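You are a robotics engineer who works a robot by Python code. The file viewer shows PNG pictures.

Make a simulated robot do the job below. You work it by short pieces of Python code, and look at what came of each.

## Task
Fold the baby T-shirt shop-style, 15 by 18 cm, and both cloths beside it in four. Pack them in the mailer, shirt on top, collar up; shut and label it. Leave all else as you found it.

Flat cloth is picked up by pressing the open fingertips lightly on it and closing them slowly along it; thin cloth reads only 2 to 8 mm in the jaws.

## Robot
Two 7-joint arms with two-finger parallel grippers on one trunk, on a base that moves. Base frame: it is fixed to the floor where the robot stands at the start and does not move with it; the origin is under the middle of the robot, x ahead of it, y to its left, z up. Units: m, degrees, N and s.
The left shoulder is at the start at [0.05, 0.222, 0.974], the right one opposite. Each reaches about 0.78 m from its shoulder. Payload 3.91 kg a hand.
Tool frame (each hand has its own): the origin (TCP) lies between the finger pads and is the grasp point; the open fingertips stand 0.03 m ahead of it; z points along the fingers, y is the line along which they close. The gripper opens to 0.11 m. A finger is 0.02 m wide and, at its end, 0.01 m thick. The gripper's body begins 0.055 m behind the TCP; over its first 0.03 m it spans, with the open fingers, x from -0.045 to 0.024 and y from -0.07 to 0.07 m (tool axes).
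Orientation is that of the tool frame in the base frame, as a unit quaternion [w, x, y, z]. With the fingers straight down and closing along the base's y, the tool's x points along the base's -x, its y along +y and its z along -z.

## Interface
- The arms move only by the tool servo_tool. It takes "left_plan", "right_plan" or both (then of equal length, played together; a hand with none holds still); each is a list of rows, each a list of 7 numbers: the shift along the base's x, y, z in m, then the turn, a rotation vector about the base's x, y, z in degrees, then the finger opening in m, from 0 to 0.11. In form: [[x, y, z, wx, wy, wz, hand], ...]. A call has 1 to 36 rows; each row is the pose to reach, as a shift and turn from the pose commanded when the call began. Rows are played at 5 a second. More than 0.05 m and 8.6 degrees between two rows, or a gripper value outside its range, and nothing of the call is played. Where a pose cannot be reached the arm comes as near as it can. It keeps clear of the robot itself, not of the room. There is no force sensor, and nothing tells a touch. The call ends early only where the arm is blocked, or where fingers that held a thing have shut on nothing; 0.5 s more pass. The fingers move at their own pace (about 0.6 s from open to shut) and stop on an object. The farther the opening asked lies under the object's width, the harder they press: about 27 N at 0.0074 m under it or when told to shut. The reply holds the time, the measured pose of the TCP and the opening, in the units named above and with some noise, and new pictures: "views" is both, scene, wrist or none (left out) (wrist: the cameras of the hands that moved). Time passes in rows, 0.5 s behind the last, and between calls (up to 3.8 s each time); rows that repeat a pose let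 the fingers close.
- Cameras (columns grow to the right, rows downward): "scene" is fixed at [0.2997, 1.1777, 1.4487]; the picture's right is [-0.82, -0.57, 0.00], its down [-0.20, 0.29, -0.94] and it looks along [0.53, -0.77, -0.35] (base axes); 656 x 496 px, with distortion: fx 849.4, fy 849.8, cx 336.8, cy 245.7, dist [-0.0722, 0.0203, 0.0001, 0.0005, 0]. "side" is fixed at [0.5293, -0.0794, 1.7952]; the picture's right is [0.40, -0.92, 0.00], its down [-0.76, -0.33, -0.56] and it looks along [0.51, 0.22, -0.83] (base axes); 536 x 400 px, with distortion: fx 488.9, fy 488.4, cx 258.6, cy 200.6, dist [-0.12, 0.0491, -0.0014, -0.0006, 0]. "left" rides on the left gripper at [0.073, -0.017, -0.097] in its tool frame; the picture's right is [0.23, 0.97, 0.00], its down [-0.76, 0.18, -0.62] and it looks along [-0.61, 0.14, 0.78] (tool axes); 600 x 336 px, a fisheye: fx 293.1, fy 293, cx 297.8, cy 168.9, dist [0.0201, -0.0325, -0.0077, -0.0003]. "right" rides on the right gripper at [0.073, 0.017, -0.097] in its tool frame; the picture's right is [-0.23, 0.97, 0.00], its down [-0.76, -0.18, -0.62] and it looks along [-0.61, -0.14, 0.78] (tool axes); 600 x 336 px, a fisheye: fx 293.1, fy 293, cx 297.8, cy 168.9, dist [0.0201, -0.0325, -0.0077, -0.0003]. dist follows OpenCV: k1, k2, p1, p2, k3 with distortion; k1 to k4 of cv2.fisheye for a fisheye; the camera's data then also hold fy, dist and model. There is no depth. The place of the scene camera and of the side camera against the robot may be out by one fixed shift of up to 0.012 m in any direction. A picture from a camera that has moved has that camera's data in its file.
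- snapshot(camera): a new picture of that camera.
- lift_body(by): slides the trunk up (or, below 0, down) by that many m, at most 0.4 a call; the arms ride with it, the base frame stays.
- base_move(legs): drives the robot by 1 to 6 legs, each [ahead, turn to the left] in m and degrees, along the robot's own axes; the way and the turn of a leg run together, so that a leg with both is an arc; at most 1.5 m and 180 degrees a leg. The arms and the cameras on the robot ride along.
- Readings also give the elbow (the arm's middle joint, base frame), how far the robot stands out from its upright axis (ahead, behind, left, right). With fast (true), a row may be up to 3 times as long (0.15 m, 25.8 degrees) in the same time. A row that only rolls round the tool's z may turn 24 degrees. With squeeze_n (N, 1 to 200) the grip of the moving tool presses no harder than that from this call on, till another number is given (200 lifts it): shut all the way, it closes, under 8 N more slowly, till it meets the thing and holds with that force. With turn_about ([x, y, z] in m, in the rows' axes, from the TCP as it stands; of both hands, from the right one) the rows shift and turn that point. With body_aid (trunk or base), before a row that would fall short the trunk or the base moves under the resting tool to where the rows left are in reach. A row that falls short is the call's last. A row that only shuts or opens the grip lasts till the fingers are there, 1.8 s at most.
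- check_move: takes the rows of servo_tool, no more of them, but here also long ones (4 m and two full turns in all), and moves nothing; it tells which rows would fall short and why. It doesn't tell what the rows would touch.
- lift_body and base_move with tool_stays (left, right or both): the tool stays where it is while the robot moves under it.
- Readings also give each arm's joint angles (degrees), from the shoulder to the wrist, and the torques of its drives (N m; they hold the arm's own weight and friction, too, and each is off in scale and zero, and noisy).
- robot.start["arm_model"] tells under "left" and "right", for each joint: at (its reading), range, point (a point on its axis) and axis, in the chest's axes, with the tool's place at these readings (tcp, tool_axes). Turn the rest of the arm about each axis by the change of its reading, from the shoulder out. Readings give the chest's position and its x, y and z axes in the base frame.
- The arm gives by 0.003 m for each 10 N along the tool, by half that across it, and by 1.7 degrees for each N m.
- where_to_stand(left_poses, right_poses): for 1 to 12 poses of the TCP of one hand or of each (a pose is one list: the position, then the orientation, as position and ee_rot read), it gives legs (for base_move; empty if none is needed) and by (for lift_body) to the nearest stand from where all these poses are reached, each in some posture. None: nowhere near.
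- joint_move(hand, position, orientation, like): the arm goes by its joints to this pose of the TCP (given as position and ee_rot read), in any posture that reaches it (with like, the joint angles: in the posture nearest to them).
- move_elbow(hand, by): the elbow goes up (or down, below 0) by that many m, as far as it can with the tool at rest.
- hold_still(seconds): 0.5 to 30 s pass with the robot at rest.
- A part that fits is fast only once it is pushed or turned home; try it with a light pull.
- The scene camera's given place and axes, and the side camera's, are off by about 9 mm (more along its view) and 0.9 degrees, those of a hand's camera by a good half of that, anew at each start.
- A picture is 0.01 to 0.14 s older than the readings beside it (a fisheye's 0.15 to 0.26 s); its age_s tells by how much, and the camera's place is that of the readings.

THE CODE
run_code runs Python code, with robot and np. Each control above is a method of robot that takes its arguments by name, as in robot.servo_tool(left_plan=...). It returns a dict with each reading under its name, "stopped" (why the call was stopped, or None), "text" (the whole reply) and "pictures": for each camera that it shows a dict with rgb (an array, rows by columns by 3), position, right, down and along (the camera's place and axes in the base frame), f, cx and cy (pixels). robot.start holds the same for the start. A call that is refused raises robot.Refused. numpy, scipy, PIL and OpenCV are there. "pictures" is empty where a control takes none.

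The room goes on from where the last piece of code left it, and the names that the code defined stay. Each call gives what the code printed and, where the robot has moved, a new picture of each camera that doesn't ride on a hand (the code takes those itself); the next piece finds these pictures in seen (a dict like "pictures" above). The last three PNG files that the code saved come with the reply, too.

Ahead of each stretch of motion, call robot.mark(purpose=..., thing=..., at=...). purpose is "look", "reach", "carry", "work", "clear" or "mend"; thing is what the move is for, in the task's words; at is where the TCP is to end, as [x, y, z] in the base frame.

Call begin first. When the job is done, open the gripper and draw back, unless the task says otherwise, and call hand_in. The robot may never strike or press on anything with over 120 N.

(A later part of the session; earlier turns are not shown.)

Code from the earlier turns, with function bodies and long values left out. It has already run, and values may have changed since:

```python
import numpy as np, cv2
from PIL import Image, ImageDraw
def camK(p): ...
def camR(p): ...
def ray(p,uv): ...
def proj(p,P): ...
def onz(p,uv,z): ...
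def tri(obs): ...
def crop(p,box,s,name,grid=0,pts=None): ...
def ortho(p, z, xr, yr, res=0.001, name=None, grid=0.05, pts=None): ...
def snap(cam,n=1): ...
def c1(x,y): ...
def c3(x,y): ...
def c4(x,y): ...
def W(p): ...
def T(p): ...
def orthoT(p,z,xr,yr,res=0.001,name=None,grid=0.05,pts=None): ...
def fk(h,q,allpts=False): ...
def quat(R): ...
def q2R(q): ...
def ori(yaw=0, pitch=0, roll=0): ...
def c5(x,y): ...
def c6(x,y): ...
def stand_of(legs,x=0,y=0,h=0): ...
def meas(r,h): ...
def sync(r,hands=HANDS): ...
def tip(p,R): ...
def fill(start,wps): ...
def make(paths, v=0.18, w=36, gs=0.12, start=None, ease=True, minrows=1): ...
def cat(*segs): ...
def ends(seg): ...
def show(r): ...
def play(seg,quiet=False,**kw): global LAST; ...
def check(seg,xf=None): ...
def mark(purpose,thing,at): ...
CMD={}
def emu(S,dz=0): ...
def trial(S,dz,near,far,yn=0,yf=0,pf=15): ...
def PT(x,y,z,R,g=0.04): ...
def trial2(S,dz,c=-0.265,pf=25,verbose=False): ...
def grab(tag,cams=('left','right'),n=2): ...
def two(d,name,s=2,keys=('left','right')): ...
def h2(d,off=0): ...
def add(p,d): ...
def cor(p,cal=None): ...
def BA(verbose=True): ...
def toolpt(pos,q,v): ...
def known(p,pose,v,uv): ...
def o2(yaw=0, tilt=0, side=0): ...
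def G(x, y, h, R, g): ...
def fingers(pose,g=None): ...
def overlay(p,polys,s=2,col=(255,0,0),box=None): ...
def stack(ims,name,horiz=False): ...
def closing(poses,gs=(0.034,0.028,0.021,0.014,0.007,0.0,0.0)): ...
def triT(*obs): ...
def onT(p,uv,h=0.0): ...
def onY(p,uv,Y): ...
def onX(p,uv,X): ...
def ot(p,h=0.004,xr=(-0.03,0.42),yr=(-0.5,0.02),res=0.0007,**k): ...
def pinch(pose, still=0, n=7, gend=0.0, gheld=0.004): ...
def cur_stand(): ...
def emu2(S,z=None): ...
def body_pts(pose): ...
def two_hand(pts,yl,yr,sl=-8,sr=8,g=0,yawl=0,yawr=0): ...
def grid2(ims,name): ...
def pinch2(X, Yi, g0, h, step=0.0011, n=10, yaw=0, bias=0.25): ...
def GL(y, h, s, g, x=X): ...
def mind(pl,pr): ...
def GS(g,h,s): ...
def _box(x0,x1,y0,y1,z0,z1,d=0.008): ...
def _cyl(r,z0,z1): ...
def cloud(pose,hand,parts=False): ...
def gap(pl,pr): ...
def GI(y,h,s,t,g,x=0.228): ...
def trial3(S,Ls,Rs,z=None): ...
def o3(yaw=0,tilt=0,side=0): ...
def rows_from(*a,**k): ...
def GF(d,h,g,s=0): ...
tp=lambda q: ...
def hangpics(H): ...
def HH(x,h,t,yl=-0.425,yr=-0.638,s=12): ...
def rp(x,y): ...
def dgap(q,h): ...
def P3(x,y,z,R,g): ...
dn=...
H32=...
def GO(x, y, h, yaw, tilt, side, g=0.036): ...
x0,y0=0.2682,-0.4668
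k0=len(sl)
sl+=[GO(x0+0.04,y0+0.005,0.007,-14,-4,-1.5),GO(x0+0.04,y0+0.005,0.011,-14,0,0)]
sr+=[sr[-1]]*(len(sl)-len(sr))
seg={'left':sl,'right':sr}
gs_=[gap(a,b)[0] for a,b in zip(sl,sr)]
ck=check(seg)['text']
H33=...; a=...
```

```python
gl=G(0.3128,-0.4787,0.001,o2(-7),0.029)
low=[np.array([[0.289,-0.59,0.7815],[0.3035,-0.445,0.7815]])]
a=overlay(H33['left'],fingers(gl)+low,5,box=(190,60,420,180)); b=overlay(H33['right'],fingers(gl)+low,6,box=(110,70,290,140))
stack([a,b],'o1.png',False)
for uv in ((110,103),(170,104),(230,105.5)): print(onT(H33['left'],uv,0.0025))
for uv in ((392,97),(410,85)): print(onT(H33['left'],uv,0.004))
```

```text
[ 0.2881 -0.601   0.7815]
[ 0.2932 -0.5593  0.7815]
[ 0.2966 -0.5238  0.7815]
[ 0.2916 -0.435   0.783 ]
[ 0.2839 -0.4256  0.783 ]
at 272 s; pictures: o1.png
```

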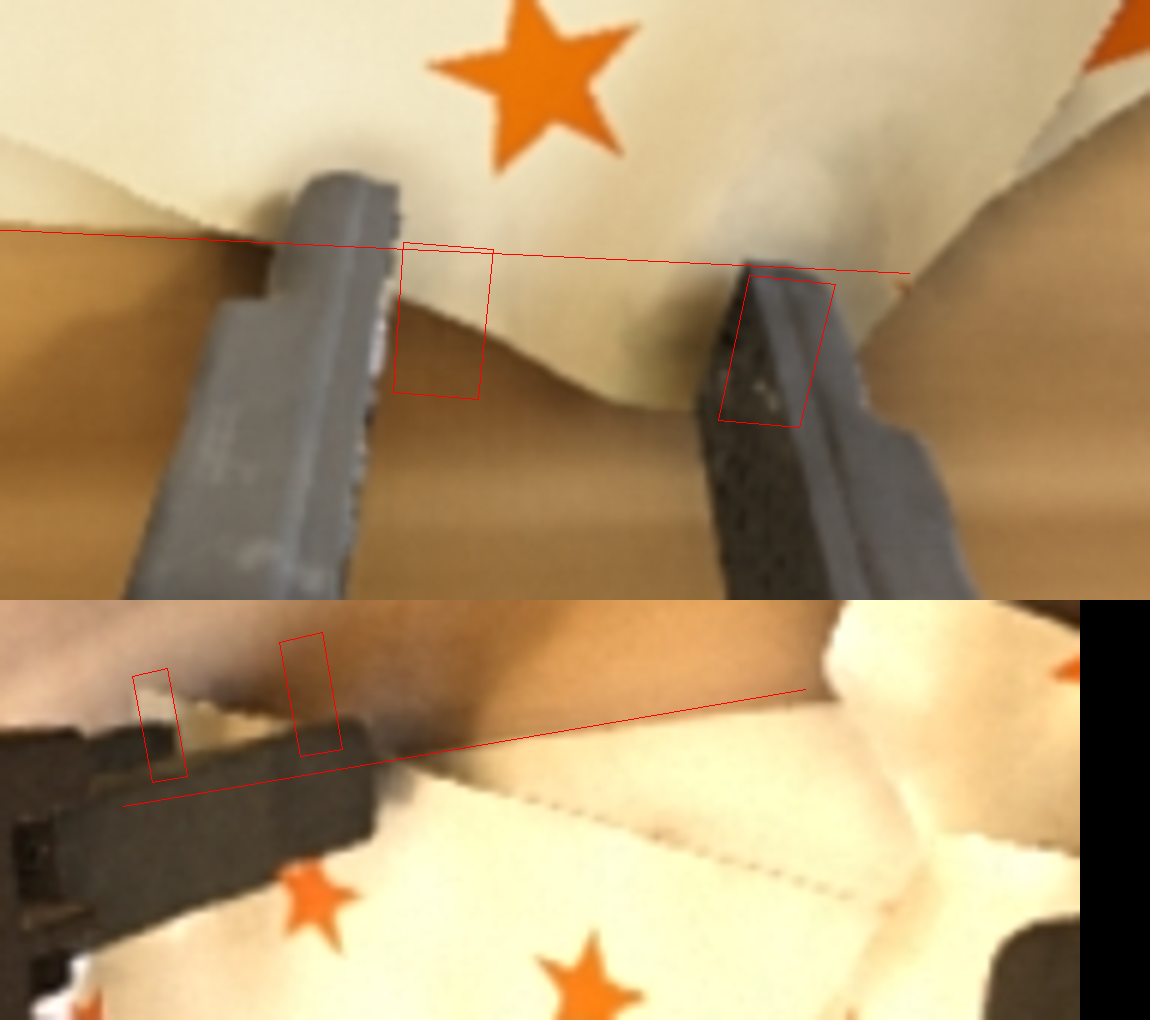

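```python
Rl=o2(-7); cx,cy=0.3138,-0.4785
gl=G(cx,cy,0.001,Rl,0.029)
Lp=[G(0.308,-0.4815,0.016,o2(-10),0.033),G(cx,cy,0.014,Rl,0.029),G(cx,cy,0.005,Rl,0.029),gl,gl]+pinch(gl,-1,8)
c=tp(Lp[-1])
seg={'left':Lp}
gs_=[gap(a,CMD['right'])[0] for a in Lp]; ck=check(seg)['text']; print(min(gs_),ck)
if min(gs_)>0.03 and ck.startswith('every'):
    mark('reach','cream cloth',[0.312,-0.491,0.81])
    r=play(seg)
    H34=grab('H34',['left','right'],1)
    two(H34,'k2.png',2)
```

```text
0.09 every row is in reach
left tcp [ 0.3127 -0.4907  0.813 ] tip [ 0.3128 -0.4907  0.783 ] err mm [0.4 0.2 3. ] 0.3deg grip 0.002 q [82.0, -9.0, -103.8, 34.1, 95.6, -76.4, 54.6] tau [8.97, -2.09, 0.96, -0.69, 0.36, 0.17, -0.08]
right tcp [ 0.2502 -0.6657  0.8974] tip [ 0.2594 -0.6598  0.8695] err mm [-0.5  0.2  0.4] 0.2deg grip 0.0026 q [88.1, 46.2, -94.6, 84.7, -85.8, 63.1, 20.9] tau [7.97, 1.11, 4.08, 0.89, -0.09, -0.14, -0.05]
t 274.8 stopped None chest [-0.2095 -0.2992  1.1136]
at 275 s; pictures: scene, side, k2.png
```

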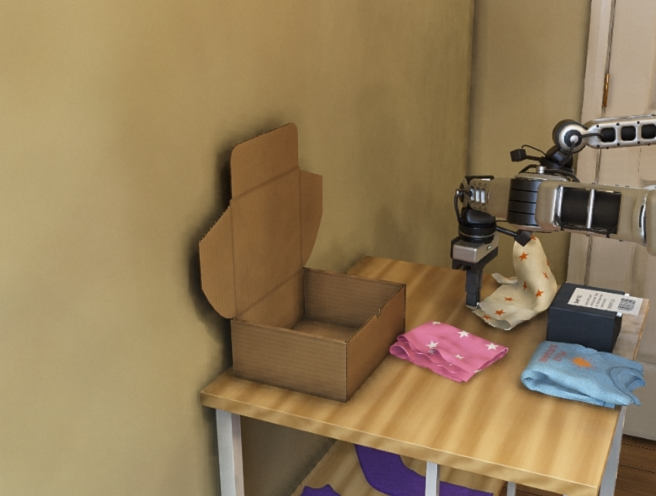

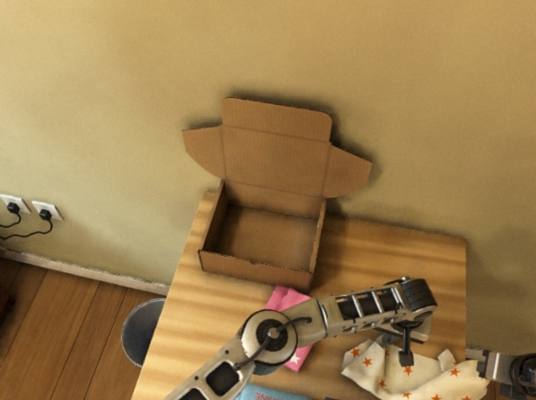

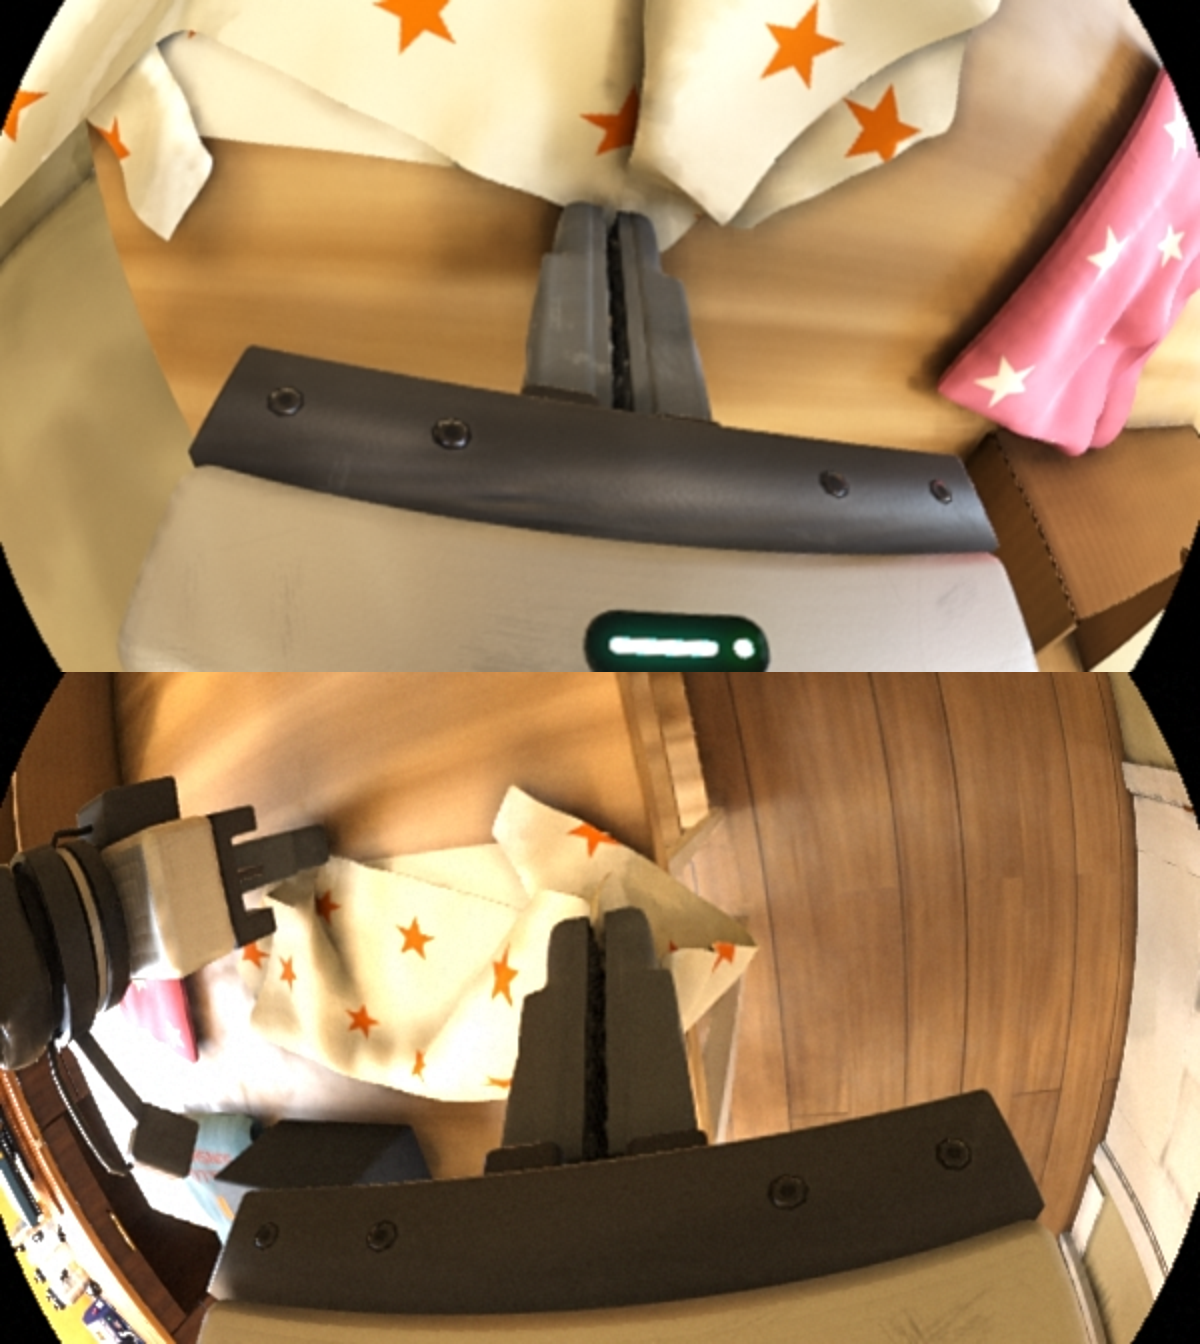

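```python
Lw=[G(0.312,-0.4905,0.012,o2(-7,1,0),0),G(0.312,-0.485,0.05,o2(-6,10,-3),0),G(0.312,-0.47,0.10,o2(-4,20,-6),0)]
Rw=[G(0.265,-0.66,0.09,o3(0,19,12),0),G(0.28,-0.66,0.10,o3(0,22,11),0),G(0.295,-0.66,0.115,o3(0,25,10),0)]
seg=make({'left':Lw,'right':Rw},v=0.09,w=25)
print(len(seg['left']),min(gap(a,b)[0] for a,b in zip(seg['left'],seg['right'])),check(seg)['text'])
mark('work','cream cloth',[0.30,-0.43,1.11])
r=play(seg)
H35=grab('H35',['left','right','scene'],1)
two(H35,'k2.png',2); crop(H35['scene'],(420,200,590,340),7,'k3.png',grid=10)
```

```text
7 0.0886 every row is in reach
left tcp [ 0.3019 -0.4666  0.912 ] tip [ 0.3118 -0.4703  0.8839] err mm [-0.1 -0.2  0.5] 0.3deg grip 0.002 q [99.6, 9.5, -108.0, 79.7, 82.5, -67.9, 88.3] tau [10.08, -0.79, 2.98, -1.7, 0.06, -0.01, -0.15]
right tcp [ 0.2823 -0.6646  0.9268] tip [ 0.2949 -0.6599  0.9   ] err mm [0.  0.1 0.1] 0.2deg grip 0.0026 q [91.2, 44.0, -94.9, 83.2, -89.0, 59.4, 23.5] tau [8.63, 1.9, 3.61, 0.92, -0.34, -0.22, 0.04]
t 276.7 stopped None chest [-0.209  -0.2994  1.1124]
at 277 s; pictures: scene, side, k2.png, k3.png
```

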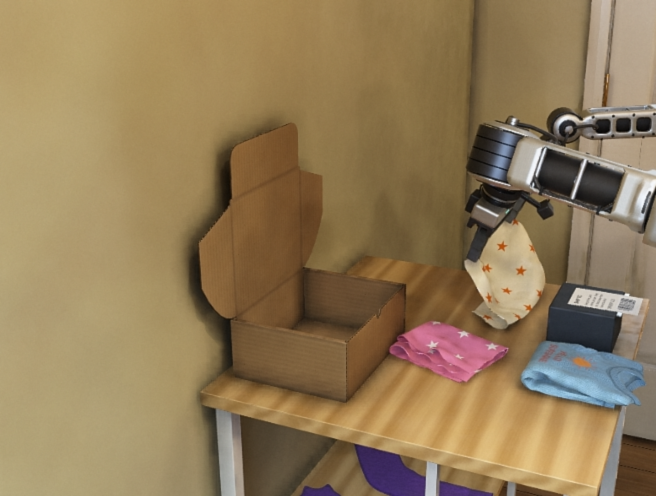

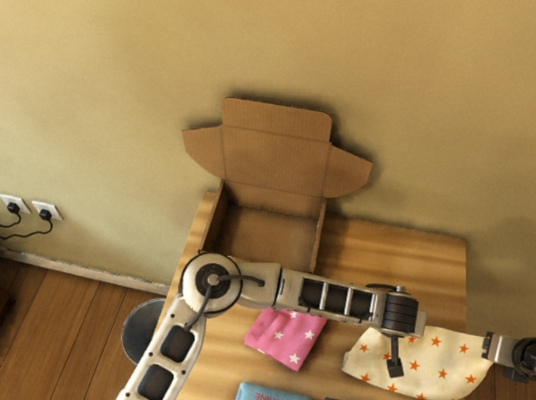

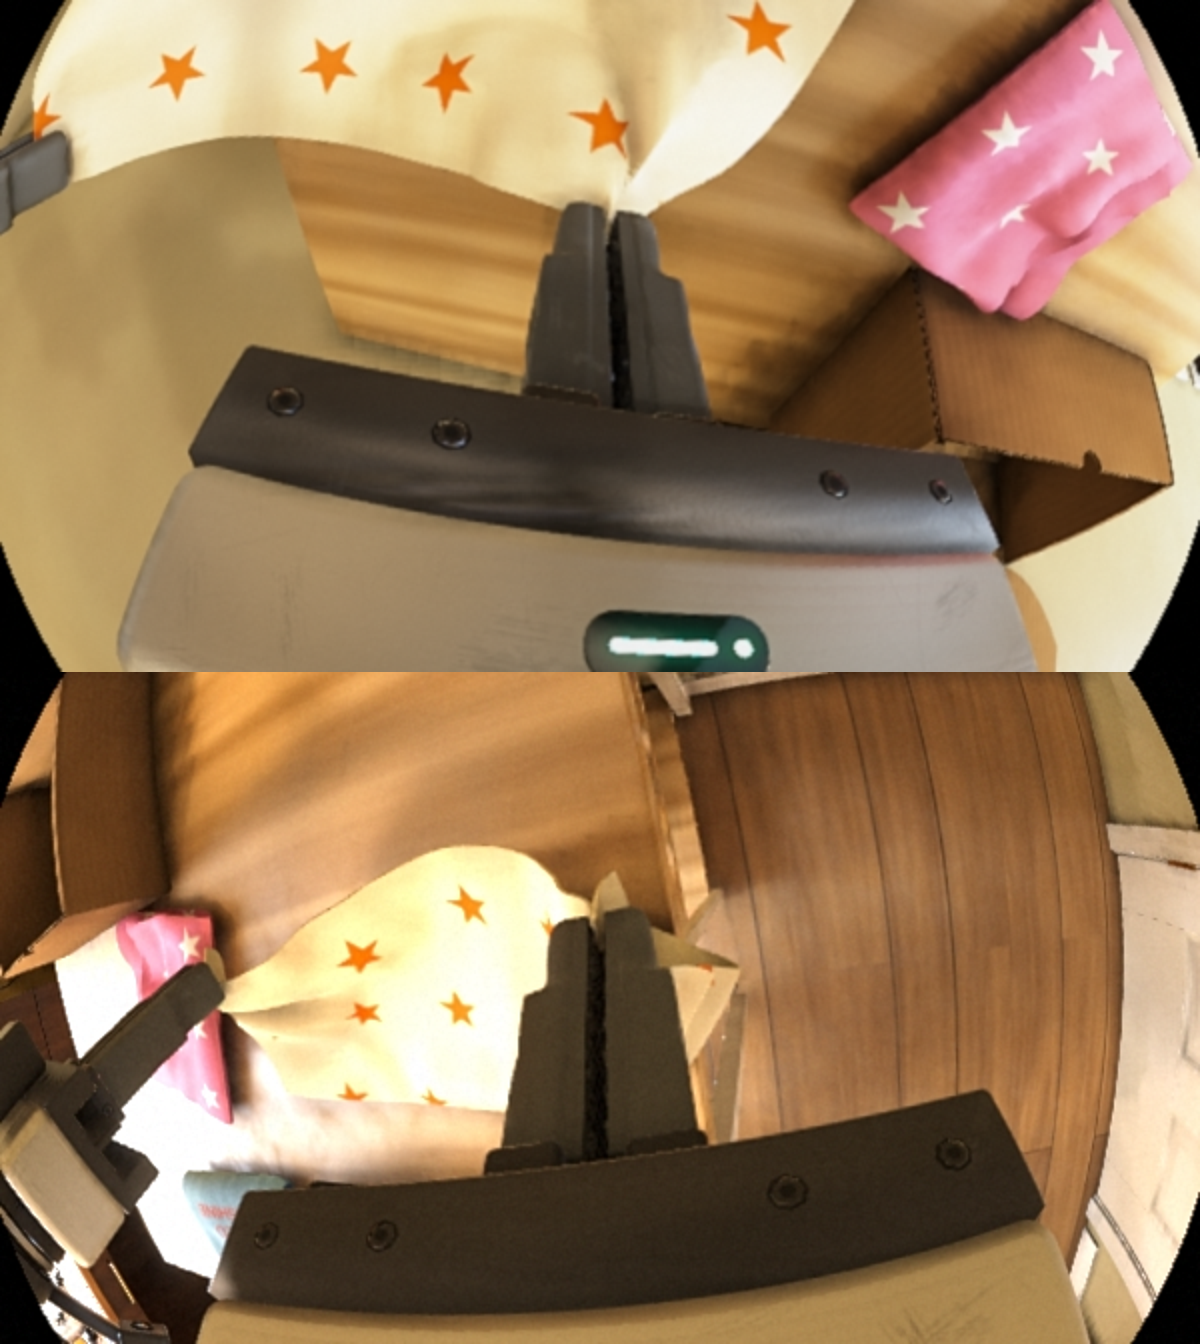

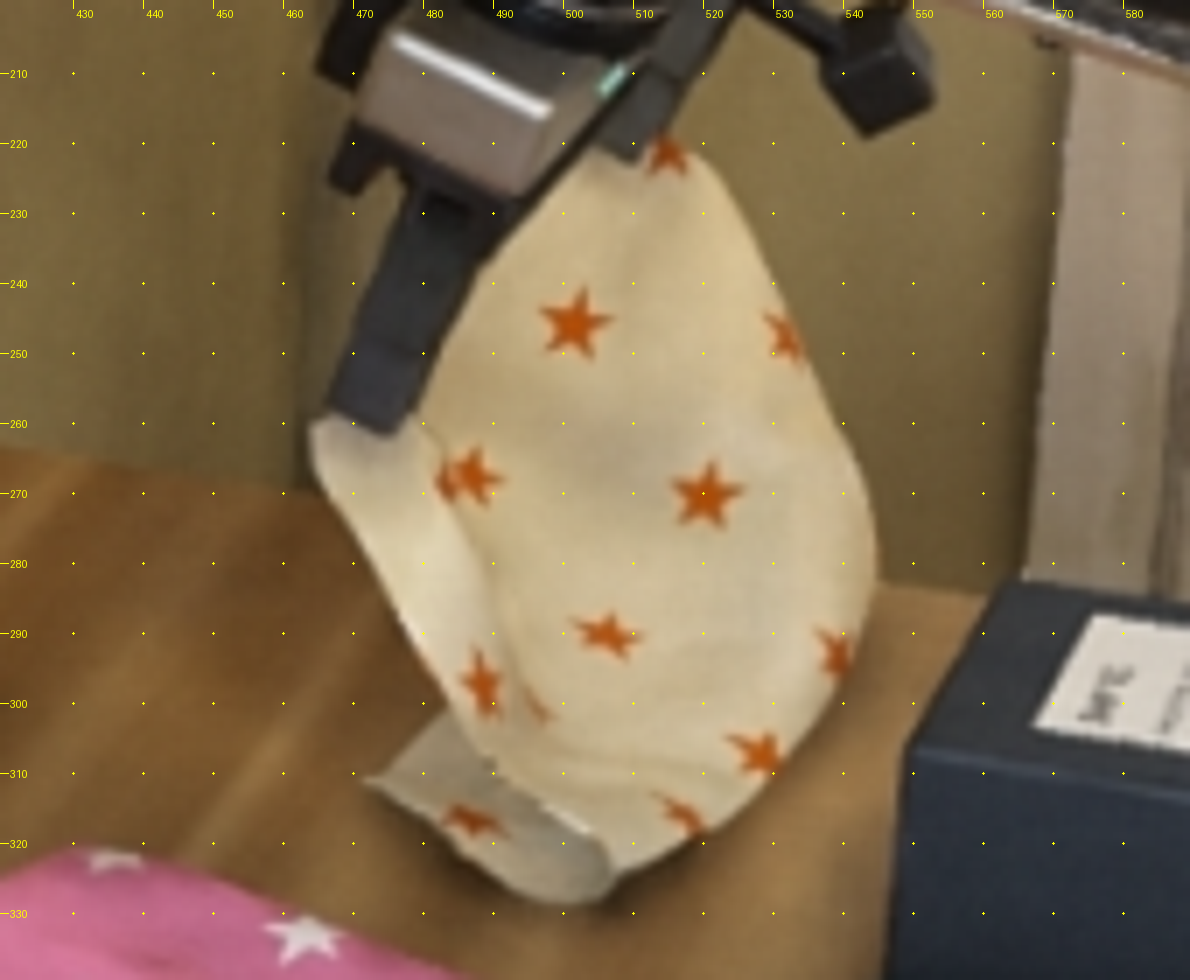

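```python
Lw=[G(0.312,-0.44,0.19,o2(-1,34,-8),0),G(0.315,-0.411,0.295,o2(0,44,-10),0)]
Rw=[G(0.308,-0.648,0.195,o3(0,35,10),0),G(0.315,-0.636,0.295,o3(0,44,10),0)]
seg=make({'left':Lw,'right':Rw},v=0.12,w=25)
print(len(seg['left']),min(gap(a,b)[0] for a,b in zip(seg['left'],seg['right'])),check(seg)['text'])
r=play(seg)
H36=grab('H36',['left','right','scene','side'],1)
hangpics(H36)
```

```text
10 0.108 every row is in reach
left tcp [ 0.2931 -0.4071  1.1041] tip [ 0.3139 -0.4109  1.0828] err mm [-1.   0.1  0.3] 0.4deg grip 0.002 q [124.6, 20.2, -105.6, 102.2, 76.0, -79.2, 104.8] tau [8.83, 0.05, 2.66, -2.65, -0.41, -0.06, 0.0]
right tcp [ 0.2942 -0.6393  1.1039] tip [ 0.315  -0.6357  1.0825] err mm [0.1 0.4 0.1] 0.5deg grip 0.0026 q [104.7, 46.1, -86.7, 92.2, -94.8, 61.4, 36.1] tau [8.2, 0.25, 4.11, -0.19, -0.48, -0.39, -0.05]
t 279.3 stopped None chest [-0.2091 -0.2993  1.1117]
at 282 s; pictures: scene, side, k1.png, k2.png
```

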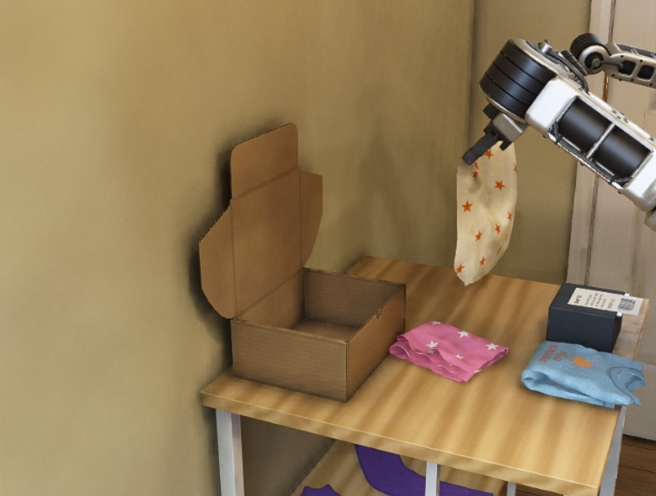

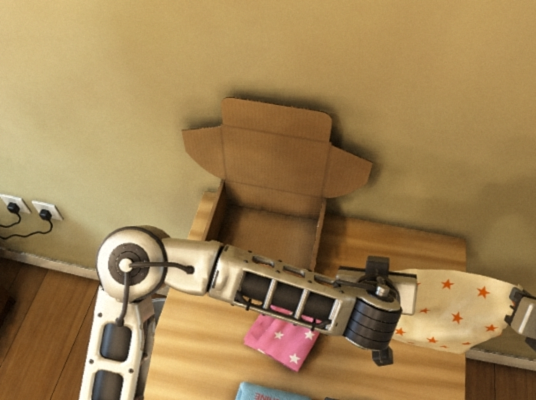

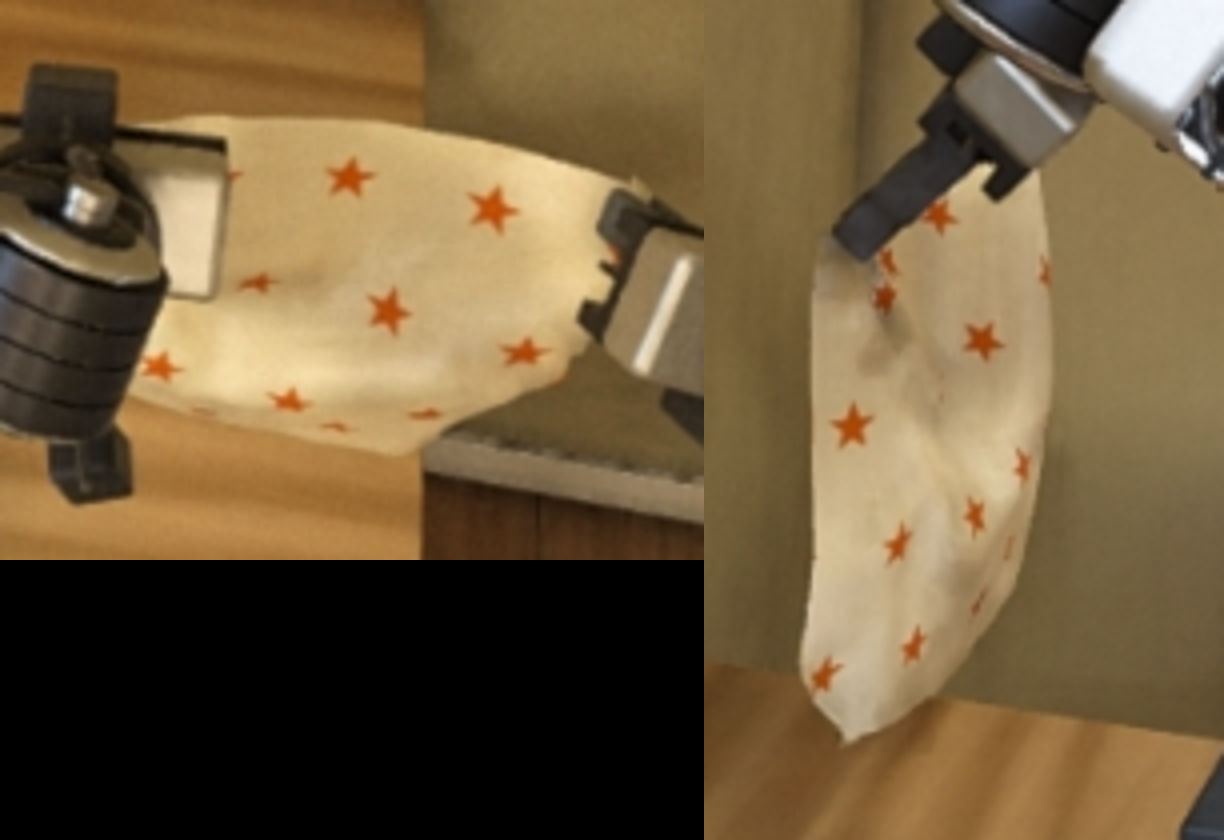

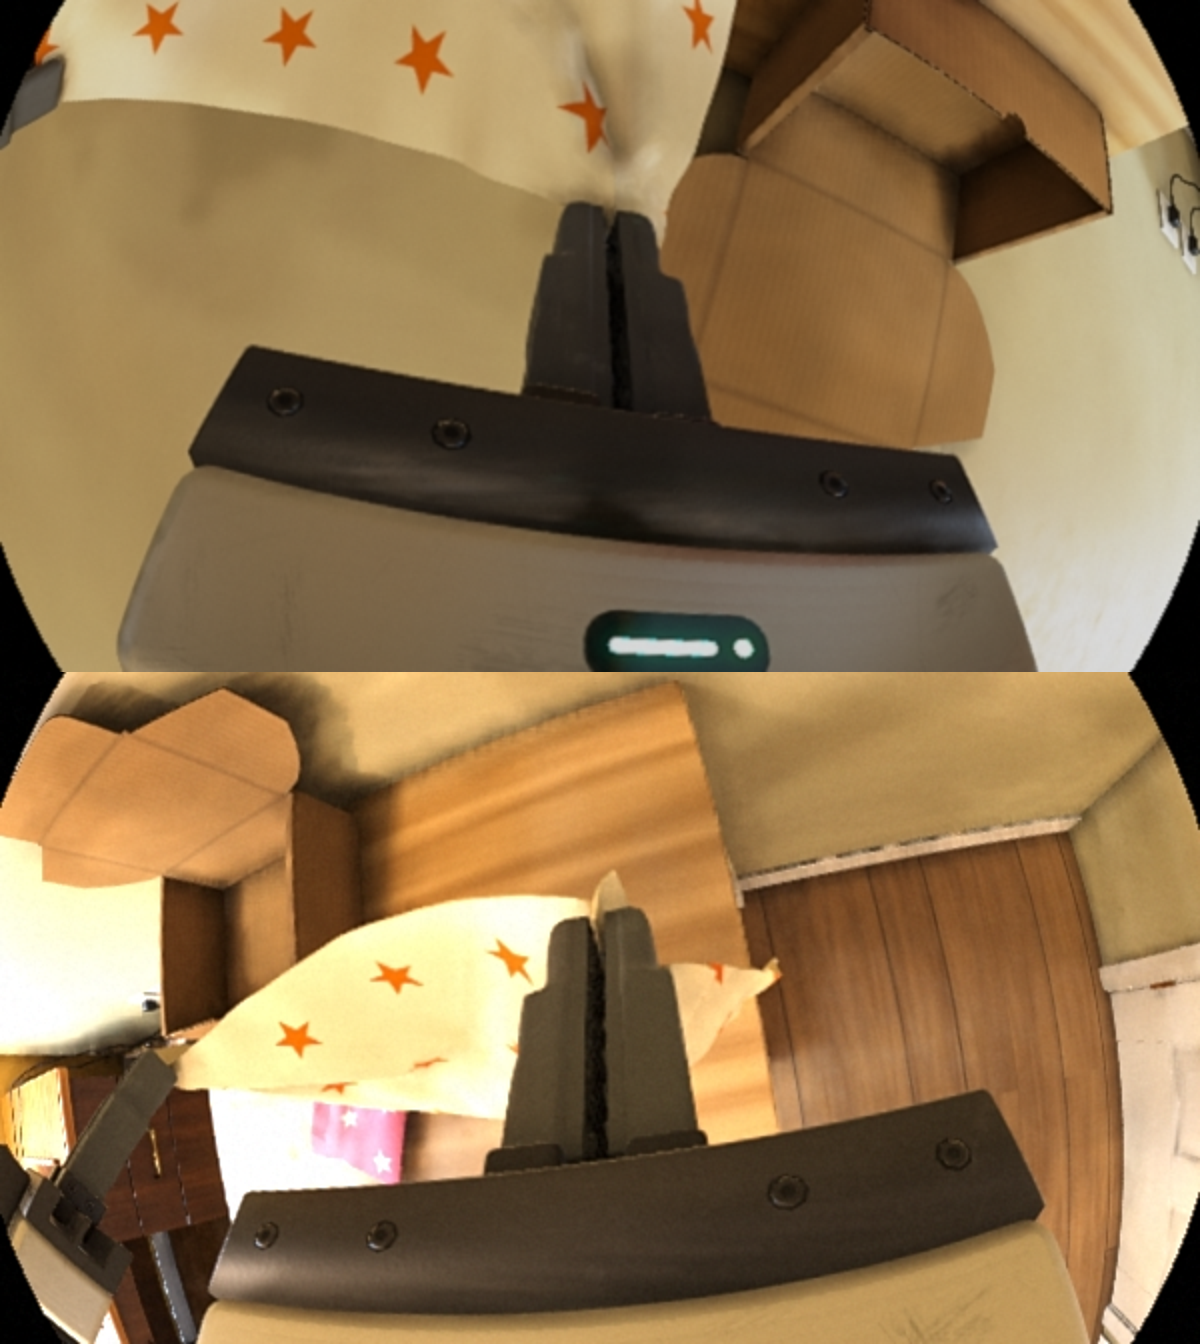

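```python
import inspect
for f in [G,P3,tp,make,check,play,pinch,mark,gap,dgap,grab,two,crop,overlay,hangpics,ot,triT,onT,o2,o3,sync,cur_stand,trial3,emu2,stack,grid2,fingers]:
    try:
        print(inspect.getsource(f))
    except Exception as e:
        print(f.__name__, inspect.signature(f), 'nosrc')
print(CMD)
H37=grab('h37',['scene','side','left','right'],1) if True else None
hangpics(H37)
```

```text
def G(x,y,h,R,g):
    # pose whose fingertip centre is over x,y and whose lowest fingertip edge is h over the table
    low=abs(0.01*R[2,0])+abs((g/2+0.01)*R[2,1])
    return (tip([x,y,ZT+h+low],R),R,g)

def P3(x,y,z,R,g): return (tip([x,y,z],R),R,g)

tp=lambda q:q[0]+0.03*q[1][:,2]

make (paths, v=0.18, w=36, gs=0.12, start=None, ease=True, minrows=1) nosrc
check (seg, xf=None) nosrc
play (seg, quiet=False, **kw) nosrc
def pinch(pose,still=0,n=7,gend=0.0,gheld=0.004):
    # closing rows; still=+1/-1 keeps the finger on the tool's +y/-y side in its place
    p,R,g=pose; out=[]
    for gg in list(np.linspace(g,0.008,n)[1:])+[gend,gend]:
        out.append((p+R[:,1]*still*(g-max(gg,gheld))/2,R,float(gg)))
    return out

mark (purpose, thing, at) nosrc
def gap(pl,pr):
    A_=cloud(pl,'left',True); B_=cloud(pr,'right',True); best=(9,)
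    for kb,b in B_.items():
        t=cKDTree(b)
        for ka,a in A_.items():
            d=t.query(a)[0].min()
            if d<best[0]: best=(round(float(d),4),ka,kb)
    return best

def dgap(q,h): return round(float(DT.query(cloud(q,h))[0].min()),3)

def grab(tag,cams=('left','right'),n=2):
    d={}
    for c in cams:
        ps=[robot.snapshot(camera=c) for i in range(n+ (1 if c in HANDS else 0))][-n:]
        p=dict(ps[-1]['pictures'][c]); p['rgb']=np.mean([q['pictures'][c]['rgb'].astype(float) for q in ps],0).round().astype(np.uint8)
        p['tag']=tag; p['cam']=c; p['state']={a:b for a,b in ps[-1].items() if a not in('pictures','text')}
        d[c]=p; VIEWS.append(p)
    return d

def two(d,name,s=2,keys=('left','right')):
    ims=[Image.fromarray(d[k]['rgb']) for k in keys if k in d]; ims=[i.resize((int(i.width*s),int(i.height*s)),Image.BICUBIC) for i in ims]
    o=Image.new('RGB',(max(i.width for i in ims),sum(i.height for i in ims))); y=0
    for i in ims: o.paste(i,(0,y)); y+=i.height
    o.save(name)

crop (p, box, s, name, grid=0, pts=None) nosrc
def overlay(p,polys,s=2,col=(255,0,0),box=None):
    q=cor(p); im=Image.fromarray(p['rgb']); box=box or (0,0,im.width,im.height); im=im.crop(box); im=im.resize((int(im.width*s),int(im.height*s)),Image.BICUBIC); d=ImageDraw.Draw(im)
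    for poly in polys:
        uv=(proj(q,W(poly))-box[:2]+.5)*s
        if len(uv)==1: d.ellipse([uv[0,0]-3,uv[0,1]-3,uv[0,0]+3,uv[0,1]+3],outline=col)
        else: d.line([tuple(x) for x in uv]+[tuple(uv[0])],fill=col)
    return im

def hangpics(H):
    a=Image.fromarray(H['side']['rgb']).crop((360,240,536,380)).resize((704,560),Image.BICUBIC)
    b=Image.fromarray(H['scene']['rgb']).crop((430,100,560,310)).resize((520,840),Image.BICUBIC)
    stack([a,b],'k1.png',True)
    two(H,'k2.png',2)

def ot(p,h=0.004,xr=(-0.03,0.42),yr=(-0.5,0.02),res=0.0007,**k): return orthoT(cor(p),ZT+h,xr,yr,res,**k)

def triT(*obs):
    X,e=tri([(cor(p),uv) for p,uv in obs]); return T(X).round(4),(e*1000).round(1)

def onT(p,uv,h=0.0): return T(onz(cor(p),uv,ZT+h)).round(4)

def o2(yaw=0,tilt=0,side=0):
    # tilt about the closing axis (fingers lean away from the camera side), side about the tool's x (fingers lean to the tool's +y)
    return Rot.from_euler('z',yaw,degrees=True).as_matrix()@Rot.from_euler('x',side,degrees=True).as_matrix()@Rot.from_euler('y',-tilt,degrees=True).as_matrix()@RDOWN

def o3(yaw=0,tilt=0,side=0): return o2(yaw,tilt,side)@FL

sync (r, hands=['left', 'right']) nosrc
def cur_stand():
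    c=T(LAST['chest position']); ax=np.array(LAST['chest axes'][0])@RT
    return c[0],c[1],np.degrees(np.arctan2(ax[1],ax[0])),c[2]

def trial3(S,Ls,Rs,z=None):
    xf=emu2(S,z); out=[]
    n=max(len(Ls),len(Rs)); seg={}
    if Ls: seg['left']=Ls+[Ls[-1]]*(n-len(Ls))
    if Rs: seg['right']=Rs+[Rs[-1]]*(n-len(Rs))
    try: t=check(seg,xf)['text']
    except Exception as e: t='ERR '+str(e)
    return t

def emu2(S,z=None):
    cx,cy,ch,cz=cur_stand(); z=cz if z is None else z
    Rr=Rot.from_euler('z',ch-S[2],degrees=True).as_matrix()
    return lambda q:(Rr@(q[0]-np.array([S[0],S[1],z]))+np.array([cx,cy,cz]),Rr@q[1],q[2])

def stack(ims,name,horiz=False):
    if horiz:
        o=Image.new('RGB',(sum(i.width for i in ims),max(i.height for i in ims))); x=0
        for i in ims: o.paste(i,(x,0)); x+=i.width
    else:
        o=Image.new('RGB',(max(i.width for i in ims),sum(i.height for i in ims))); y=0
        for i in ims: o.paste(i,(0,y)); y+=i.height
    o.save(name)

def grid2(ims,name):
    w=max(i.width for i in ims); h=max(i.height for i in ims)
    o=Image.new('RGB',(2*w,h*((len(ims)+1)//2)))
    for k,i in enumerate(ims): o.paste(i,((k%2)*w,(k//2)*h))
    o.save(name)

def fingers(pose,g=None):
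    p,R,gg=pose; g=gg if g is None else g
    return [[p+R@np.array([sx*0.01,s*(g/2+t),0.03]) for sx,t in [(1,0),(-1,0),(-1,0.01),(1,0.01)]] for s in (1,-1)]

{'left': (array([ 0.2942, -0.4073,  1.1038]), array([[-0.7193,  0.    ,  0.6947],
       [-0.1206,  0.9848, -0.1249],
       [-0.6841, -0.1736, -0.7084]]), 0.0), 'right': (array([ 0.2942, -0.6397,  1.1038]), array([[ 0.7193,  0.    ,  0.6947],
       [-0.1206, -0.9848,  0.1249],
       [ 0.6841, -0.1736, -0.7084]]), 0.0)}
at 282 s; pictures: k1.png, k2.png
```

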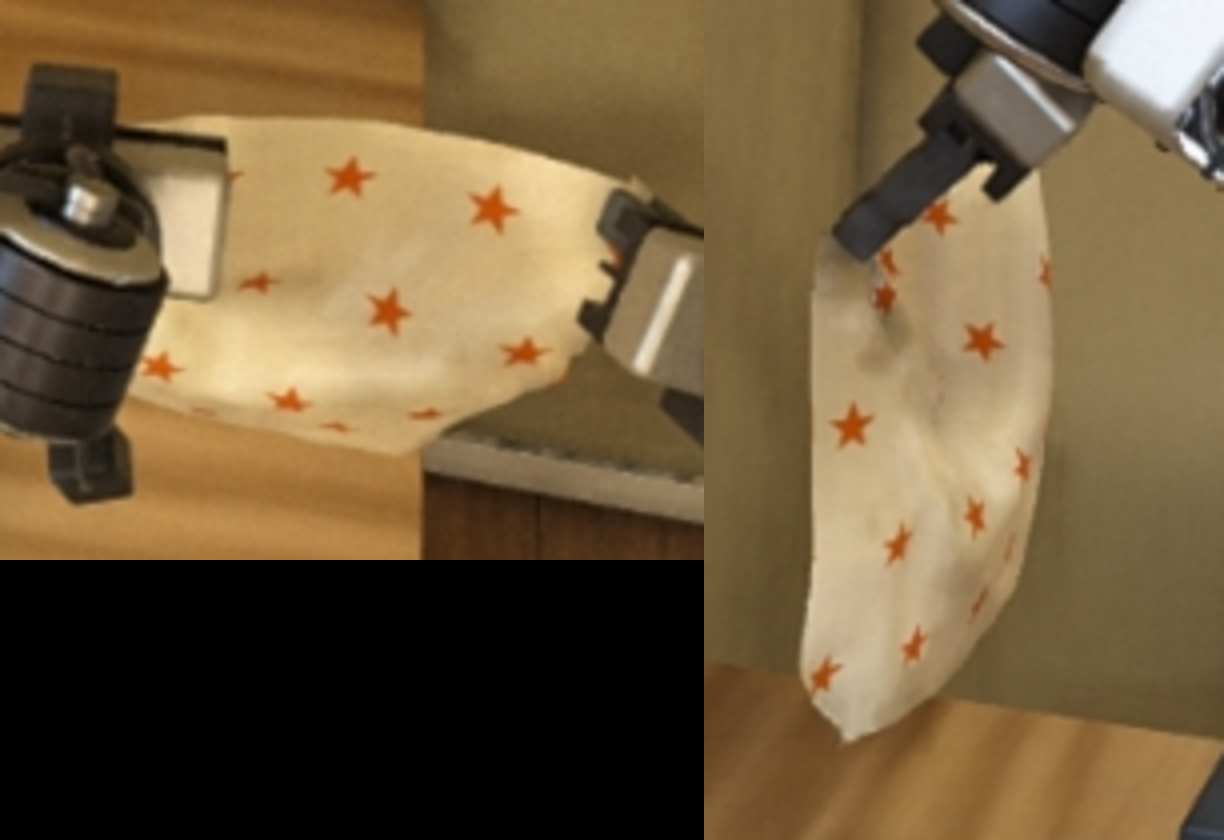

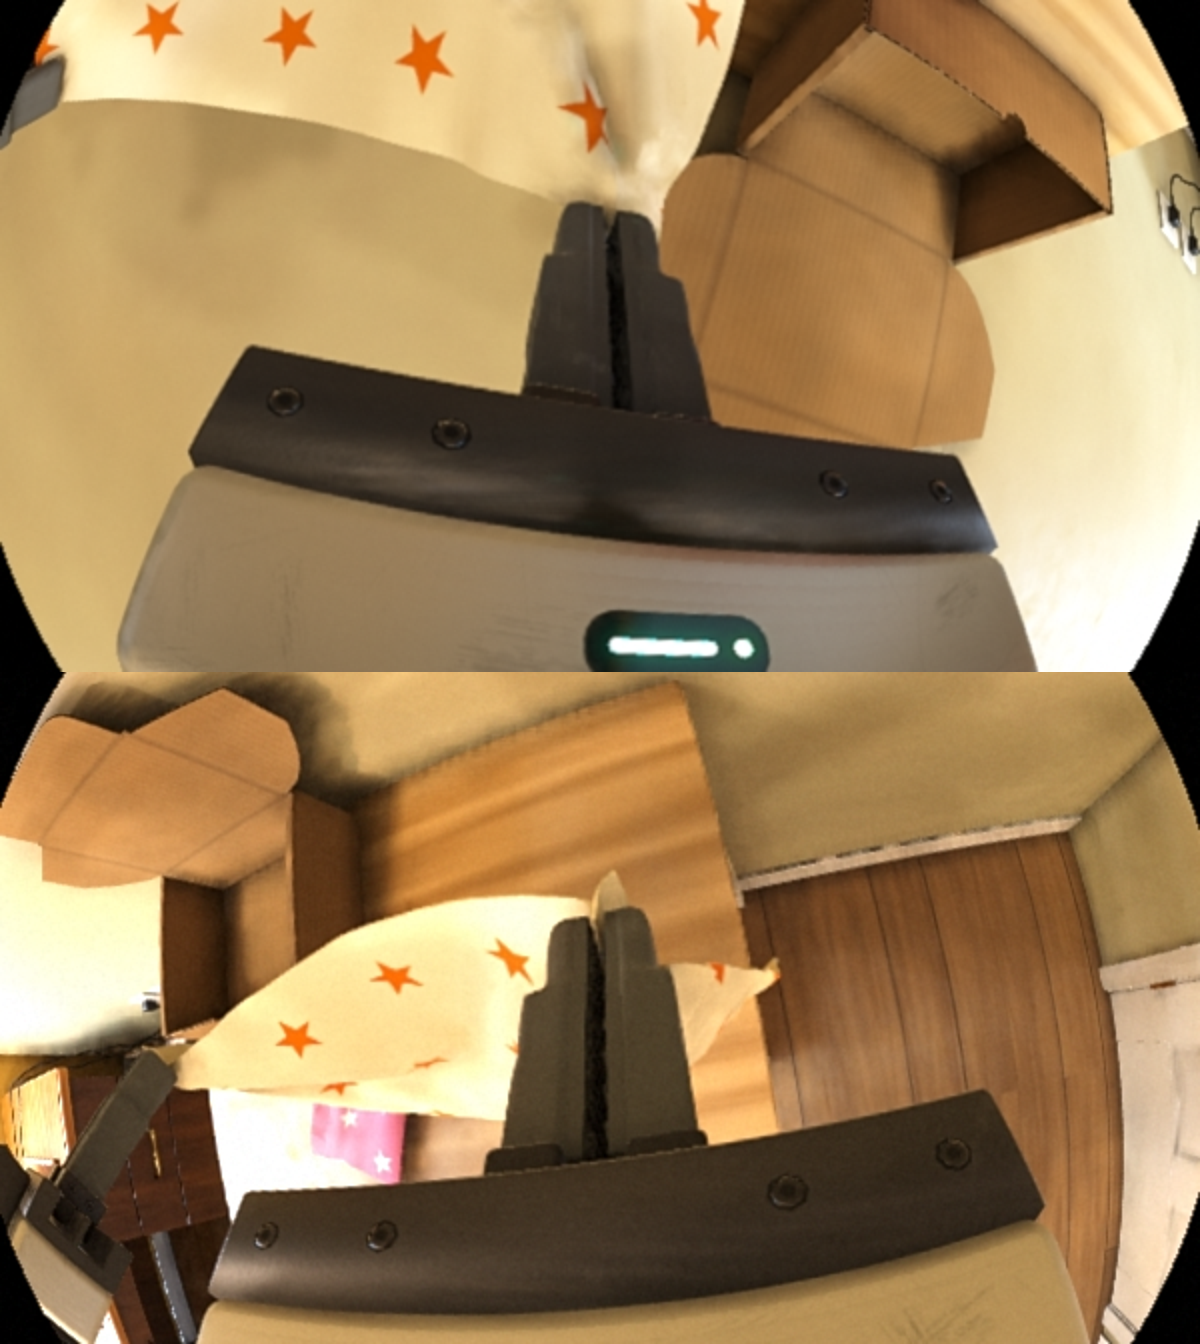

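```python
def both(x,h,tilt=44,side=10,yl=-0.411,yr=-0.636):
    return G(x,yl,h,o2(0,tilt,-side),0),G(x,yr,h,o3(0,tilt,side),0)
way=[(0.322,0.26),(0.315,0.228),(0.29,0.20),(0.24,0.155),(0.195,0.118)]
Ls=[both(x,h)[0] for x,h in way]; Rs=[both(x,h)[1] for x,h in way]
seg=make({'left':Ls,'right':Rs},v=0.10)
print(len(seg['left']))
print(check(seg)['text'])
print([dgap(q,'left') for q in Ls],[dgap(q,'right') for q in Rs])
print([gap(a,b) for a,b in zip(Ls,Rs)])
# later poses
way2=[(0.23,0.105,35),(0.27,0.07,20),(0.305,0.02,5),(0.31,0.005,0)]
L2=[both(x,h,t,10*t/44)[0] for x,h,t in way2]; R2=[both(x,h,t,10*t/44)[1] for x,h,t in way2]
print(check({'left':Ls+L2,'right':Rs+R2})['text'])
print([gap(a,b) for a,b in zip(L2,R2)])
```

```text
13
every row is in reach
[0.215, 0.182, 0.153, 0.108, 0.061] [0.273, 0.245, 0.215, 0.174, 0.145]
[(0.1321, 'rail', 'rail'), (0.1321, 'rail', 'rail'), (0.1321, 'rail', 'rail'), (0.1321, 'rail', 'rail'), (0.1321, 'rail', 'rail')]
every row is in reach
[(0.1315, 'rail', 'rail'), (0.1267, 'rail', 'rail'), (0.1183, 'rail', 'rail'), (0.115, 'wrist', 'wrist')]
at 282 s; pictures: scene, side
```

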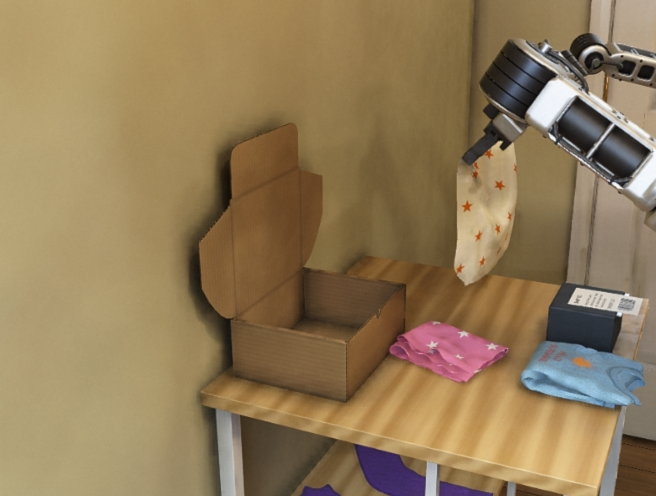

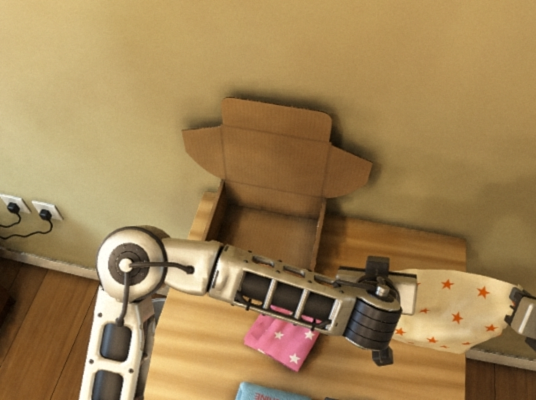

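```python
mark('work','cream cloth',Ls[-1][0])
r=play(seg)
H38=grab('h38',['scene','side','left','right'],1)
a=Image.fromarray(H38['side']['rgb']).crop((300,240,536,400)).resize((944,640),Image.BICUBIC)
b=Image.fromarray(H38['scene']['rgb']).crop((400,190,620,370)).resize((880,720),Image.BICUBIC)
stack([a,b],'k1.png'); two(H38,'k2.png',2)
```

```text
left tcp [ 0.1737 -0.4078  0.9269] tip [ 0.1944 -0.4115  0.9055] err mm [-0.5 -0.5  0.1] 0.4deg grip 0.002 q [108.4, 7.2, -115.3, 122.8, 55.8, -87.0, 143.3] tau [7.61, 0.7, 2.47, -1.13, -0.19, -0.33, -0.14]
right tcp [ 0.174  -0.6393  0.9263] tip [ 0.1948 -0.6356  0.9051] err mm [-0.2  0.4 -0.5] 0.2deg grip 0.0026 q [85.4, 69.0, -96.1, 124.3, -125.5, 44.6, 55.7] tau [5.26, 1.34, 3.79, 1.45, -0.49, -0.23, 0.01]
t 285.1 stopped None chest [-0.209  -0.2994  1.1136]
at 285 s; pictures: scene, side, k1.png, k2.png
```

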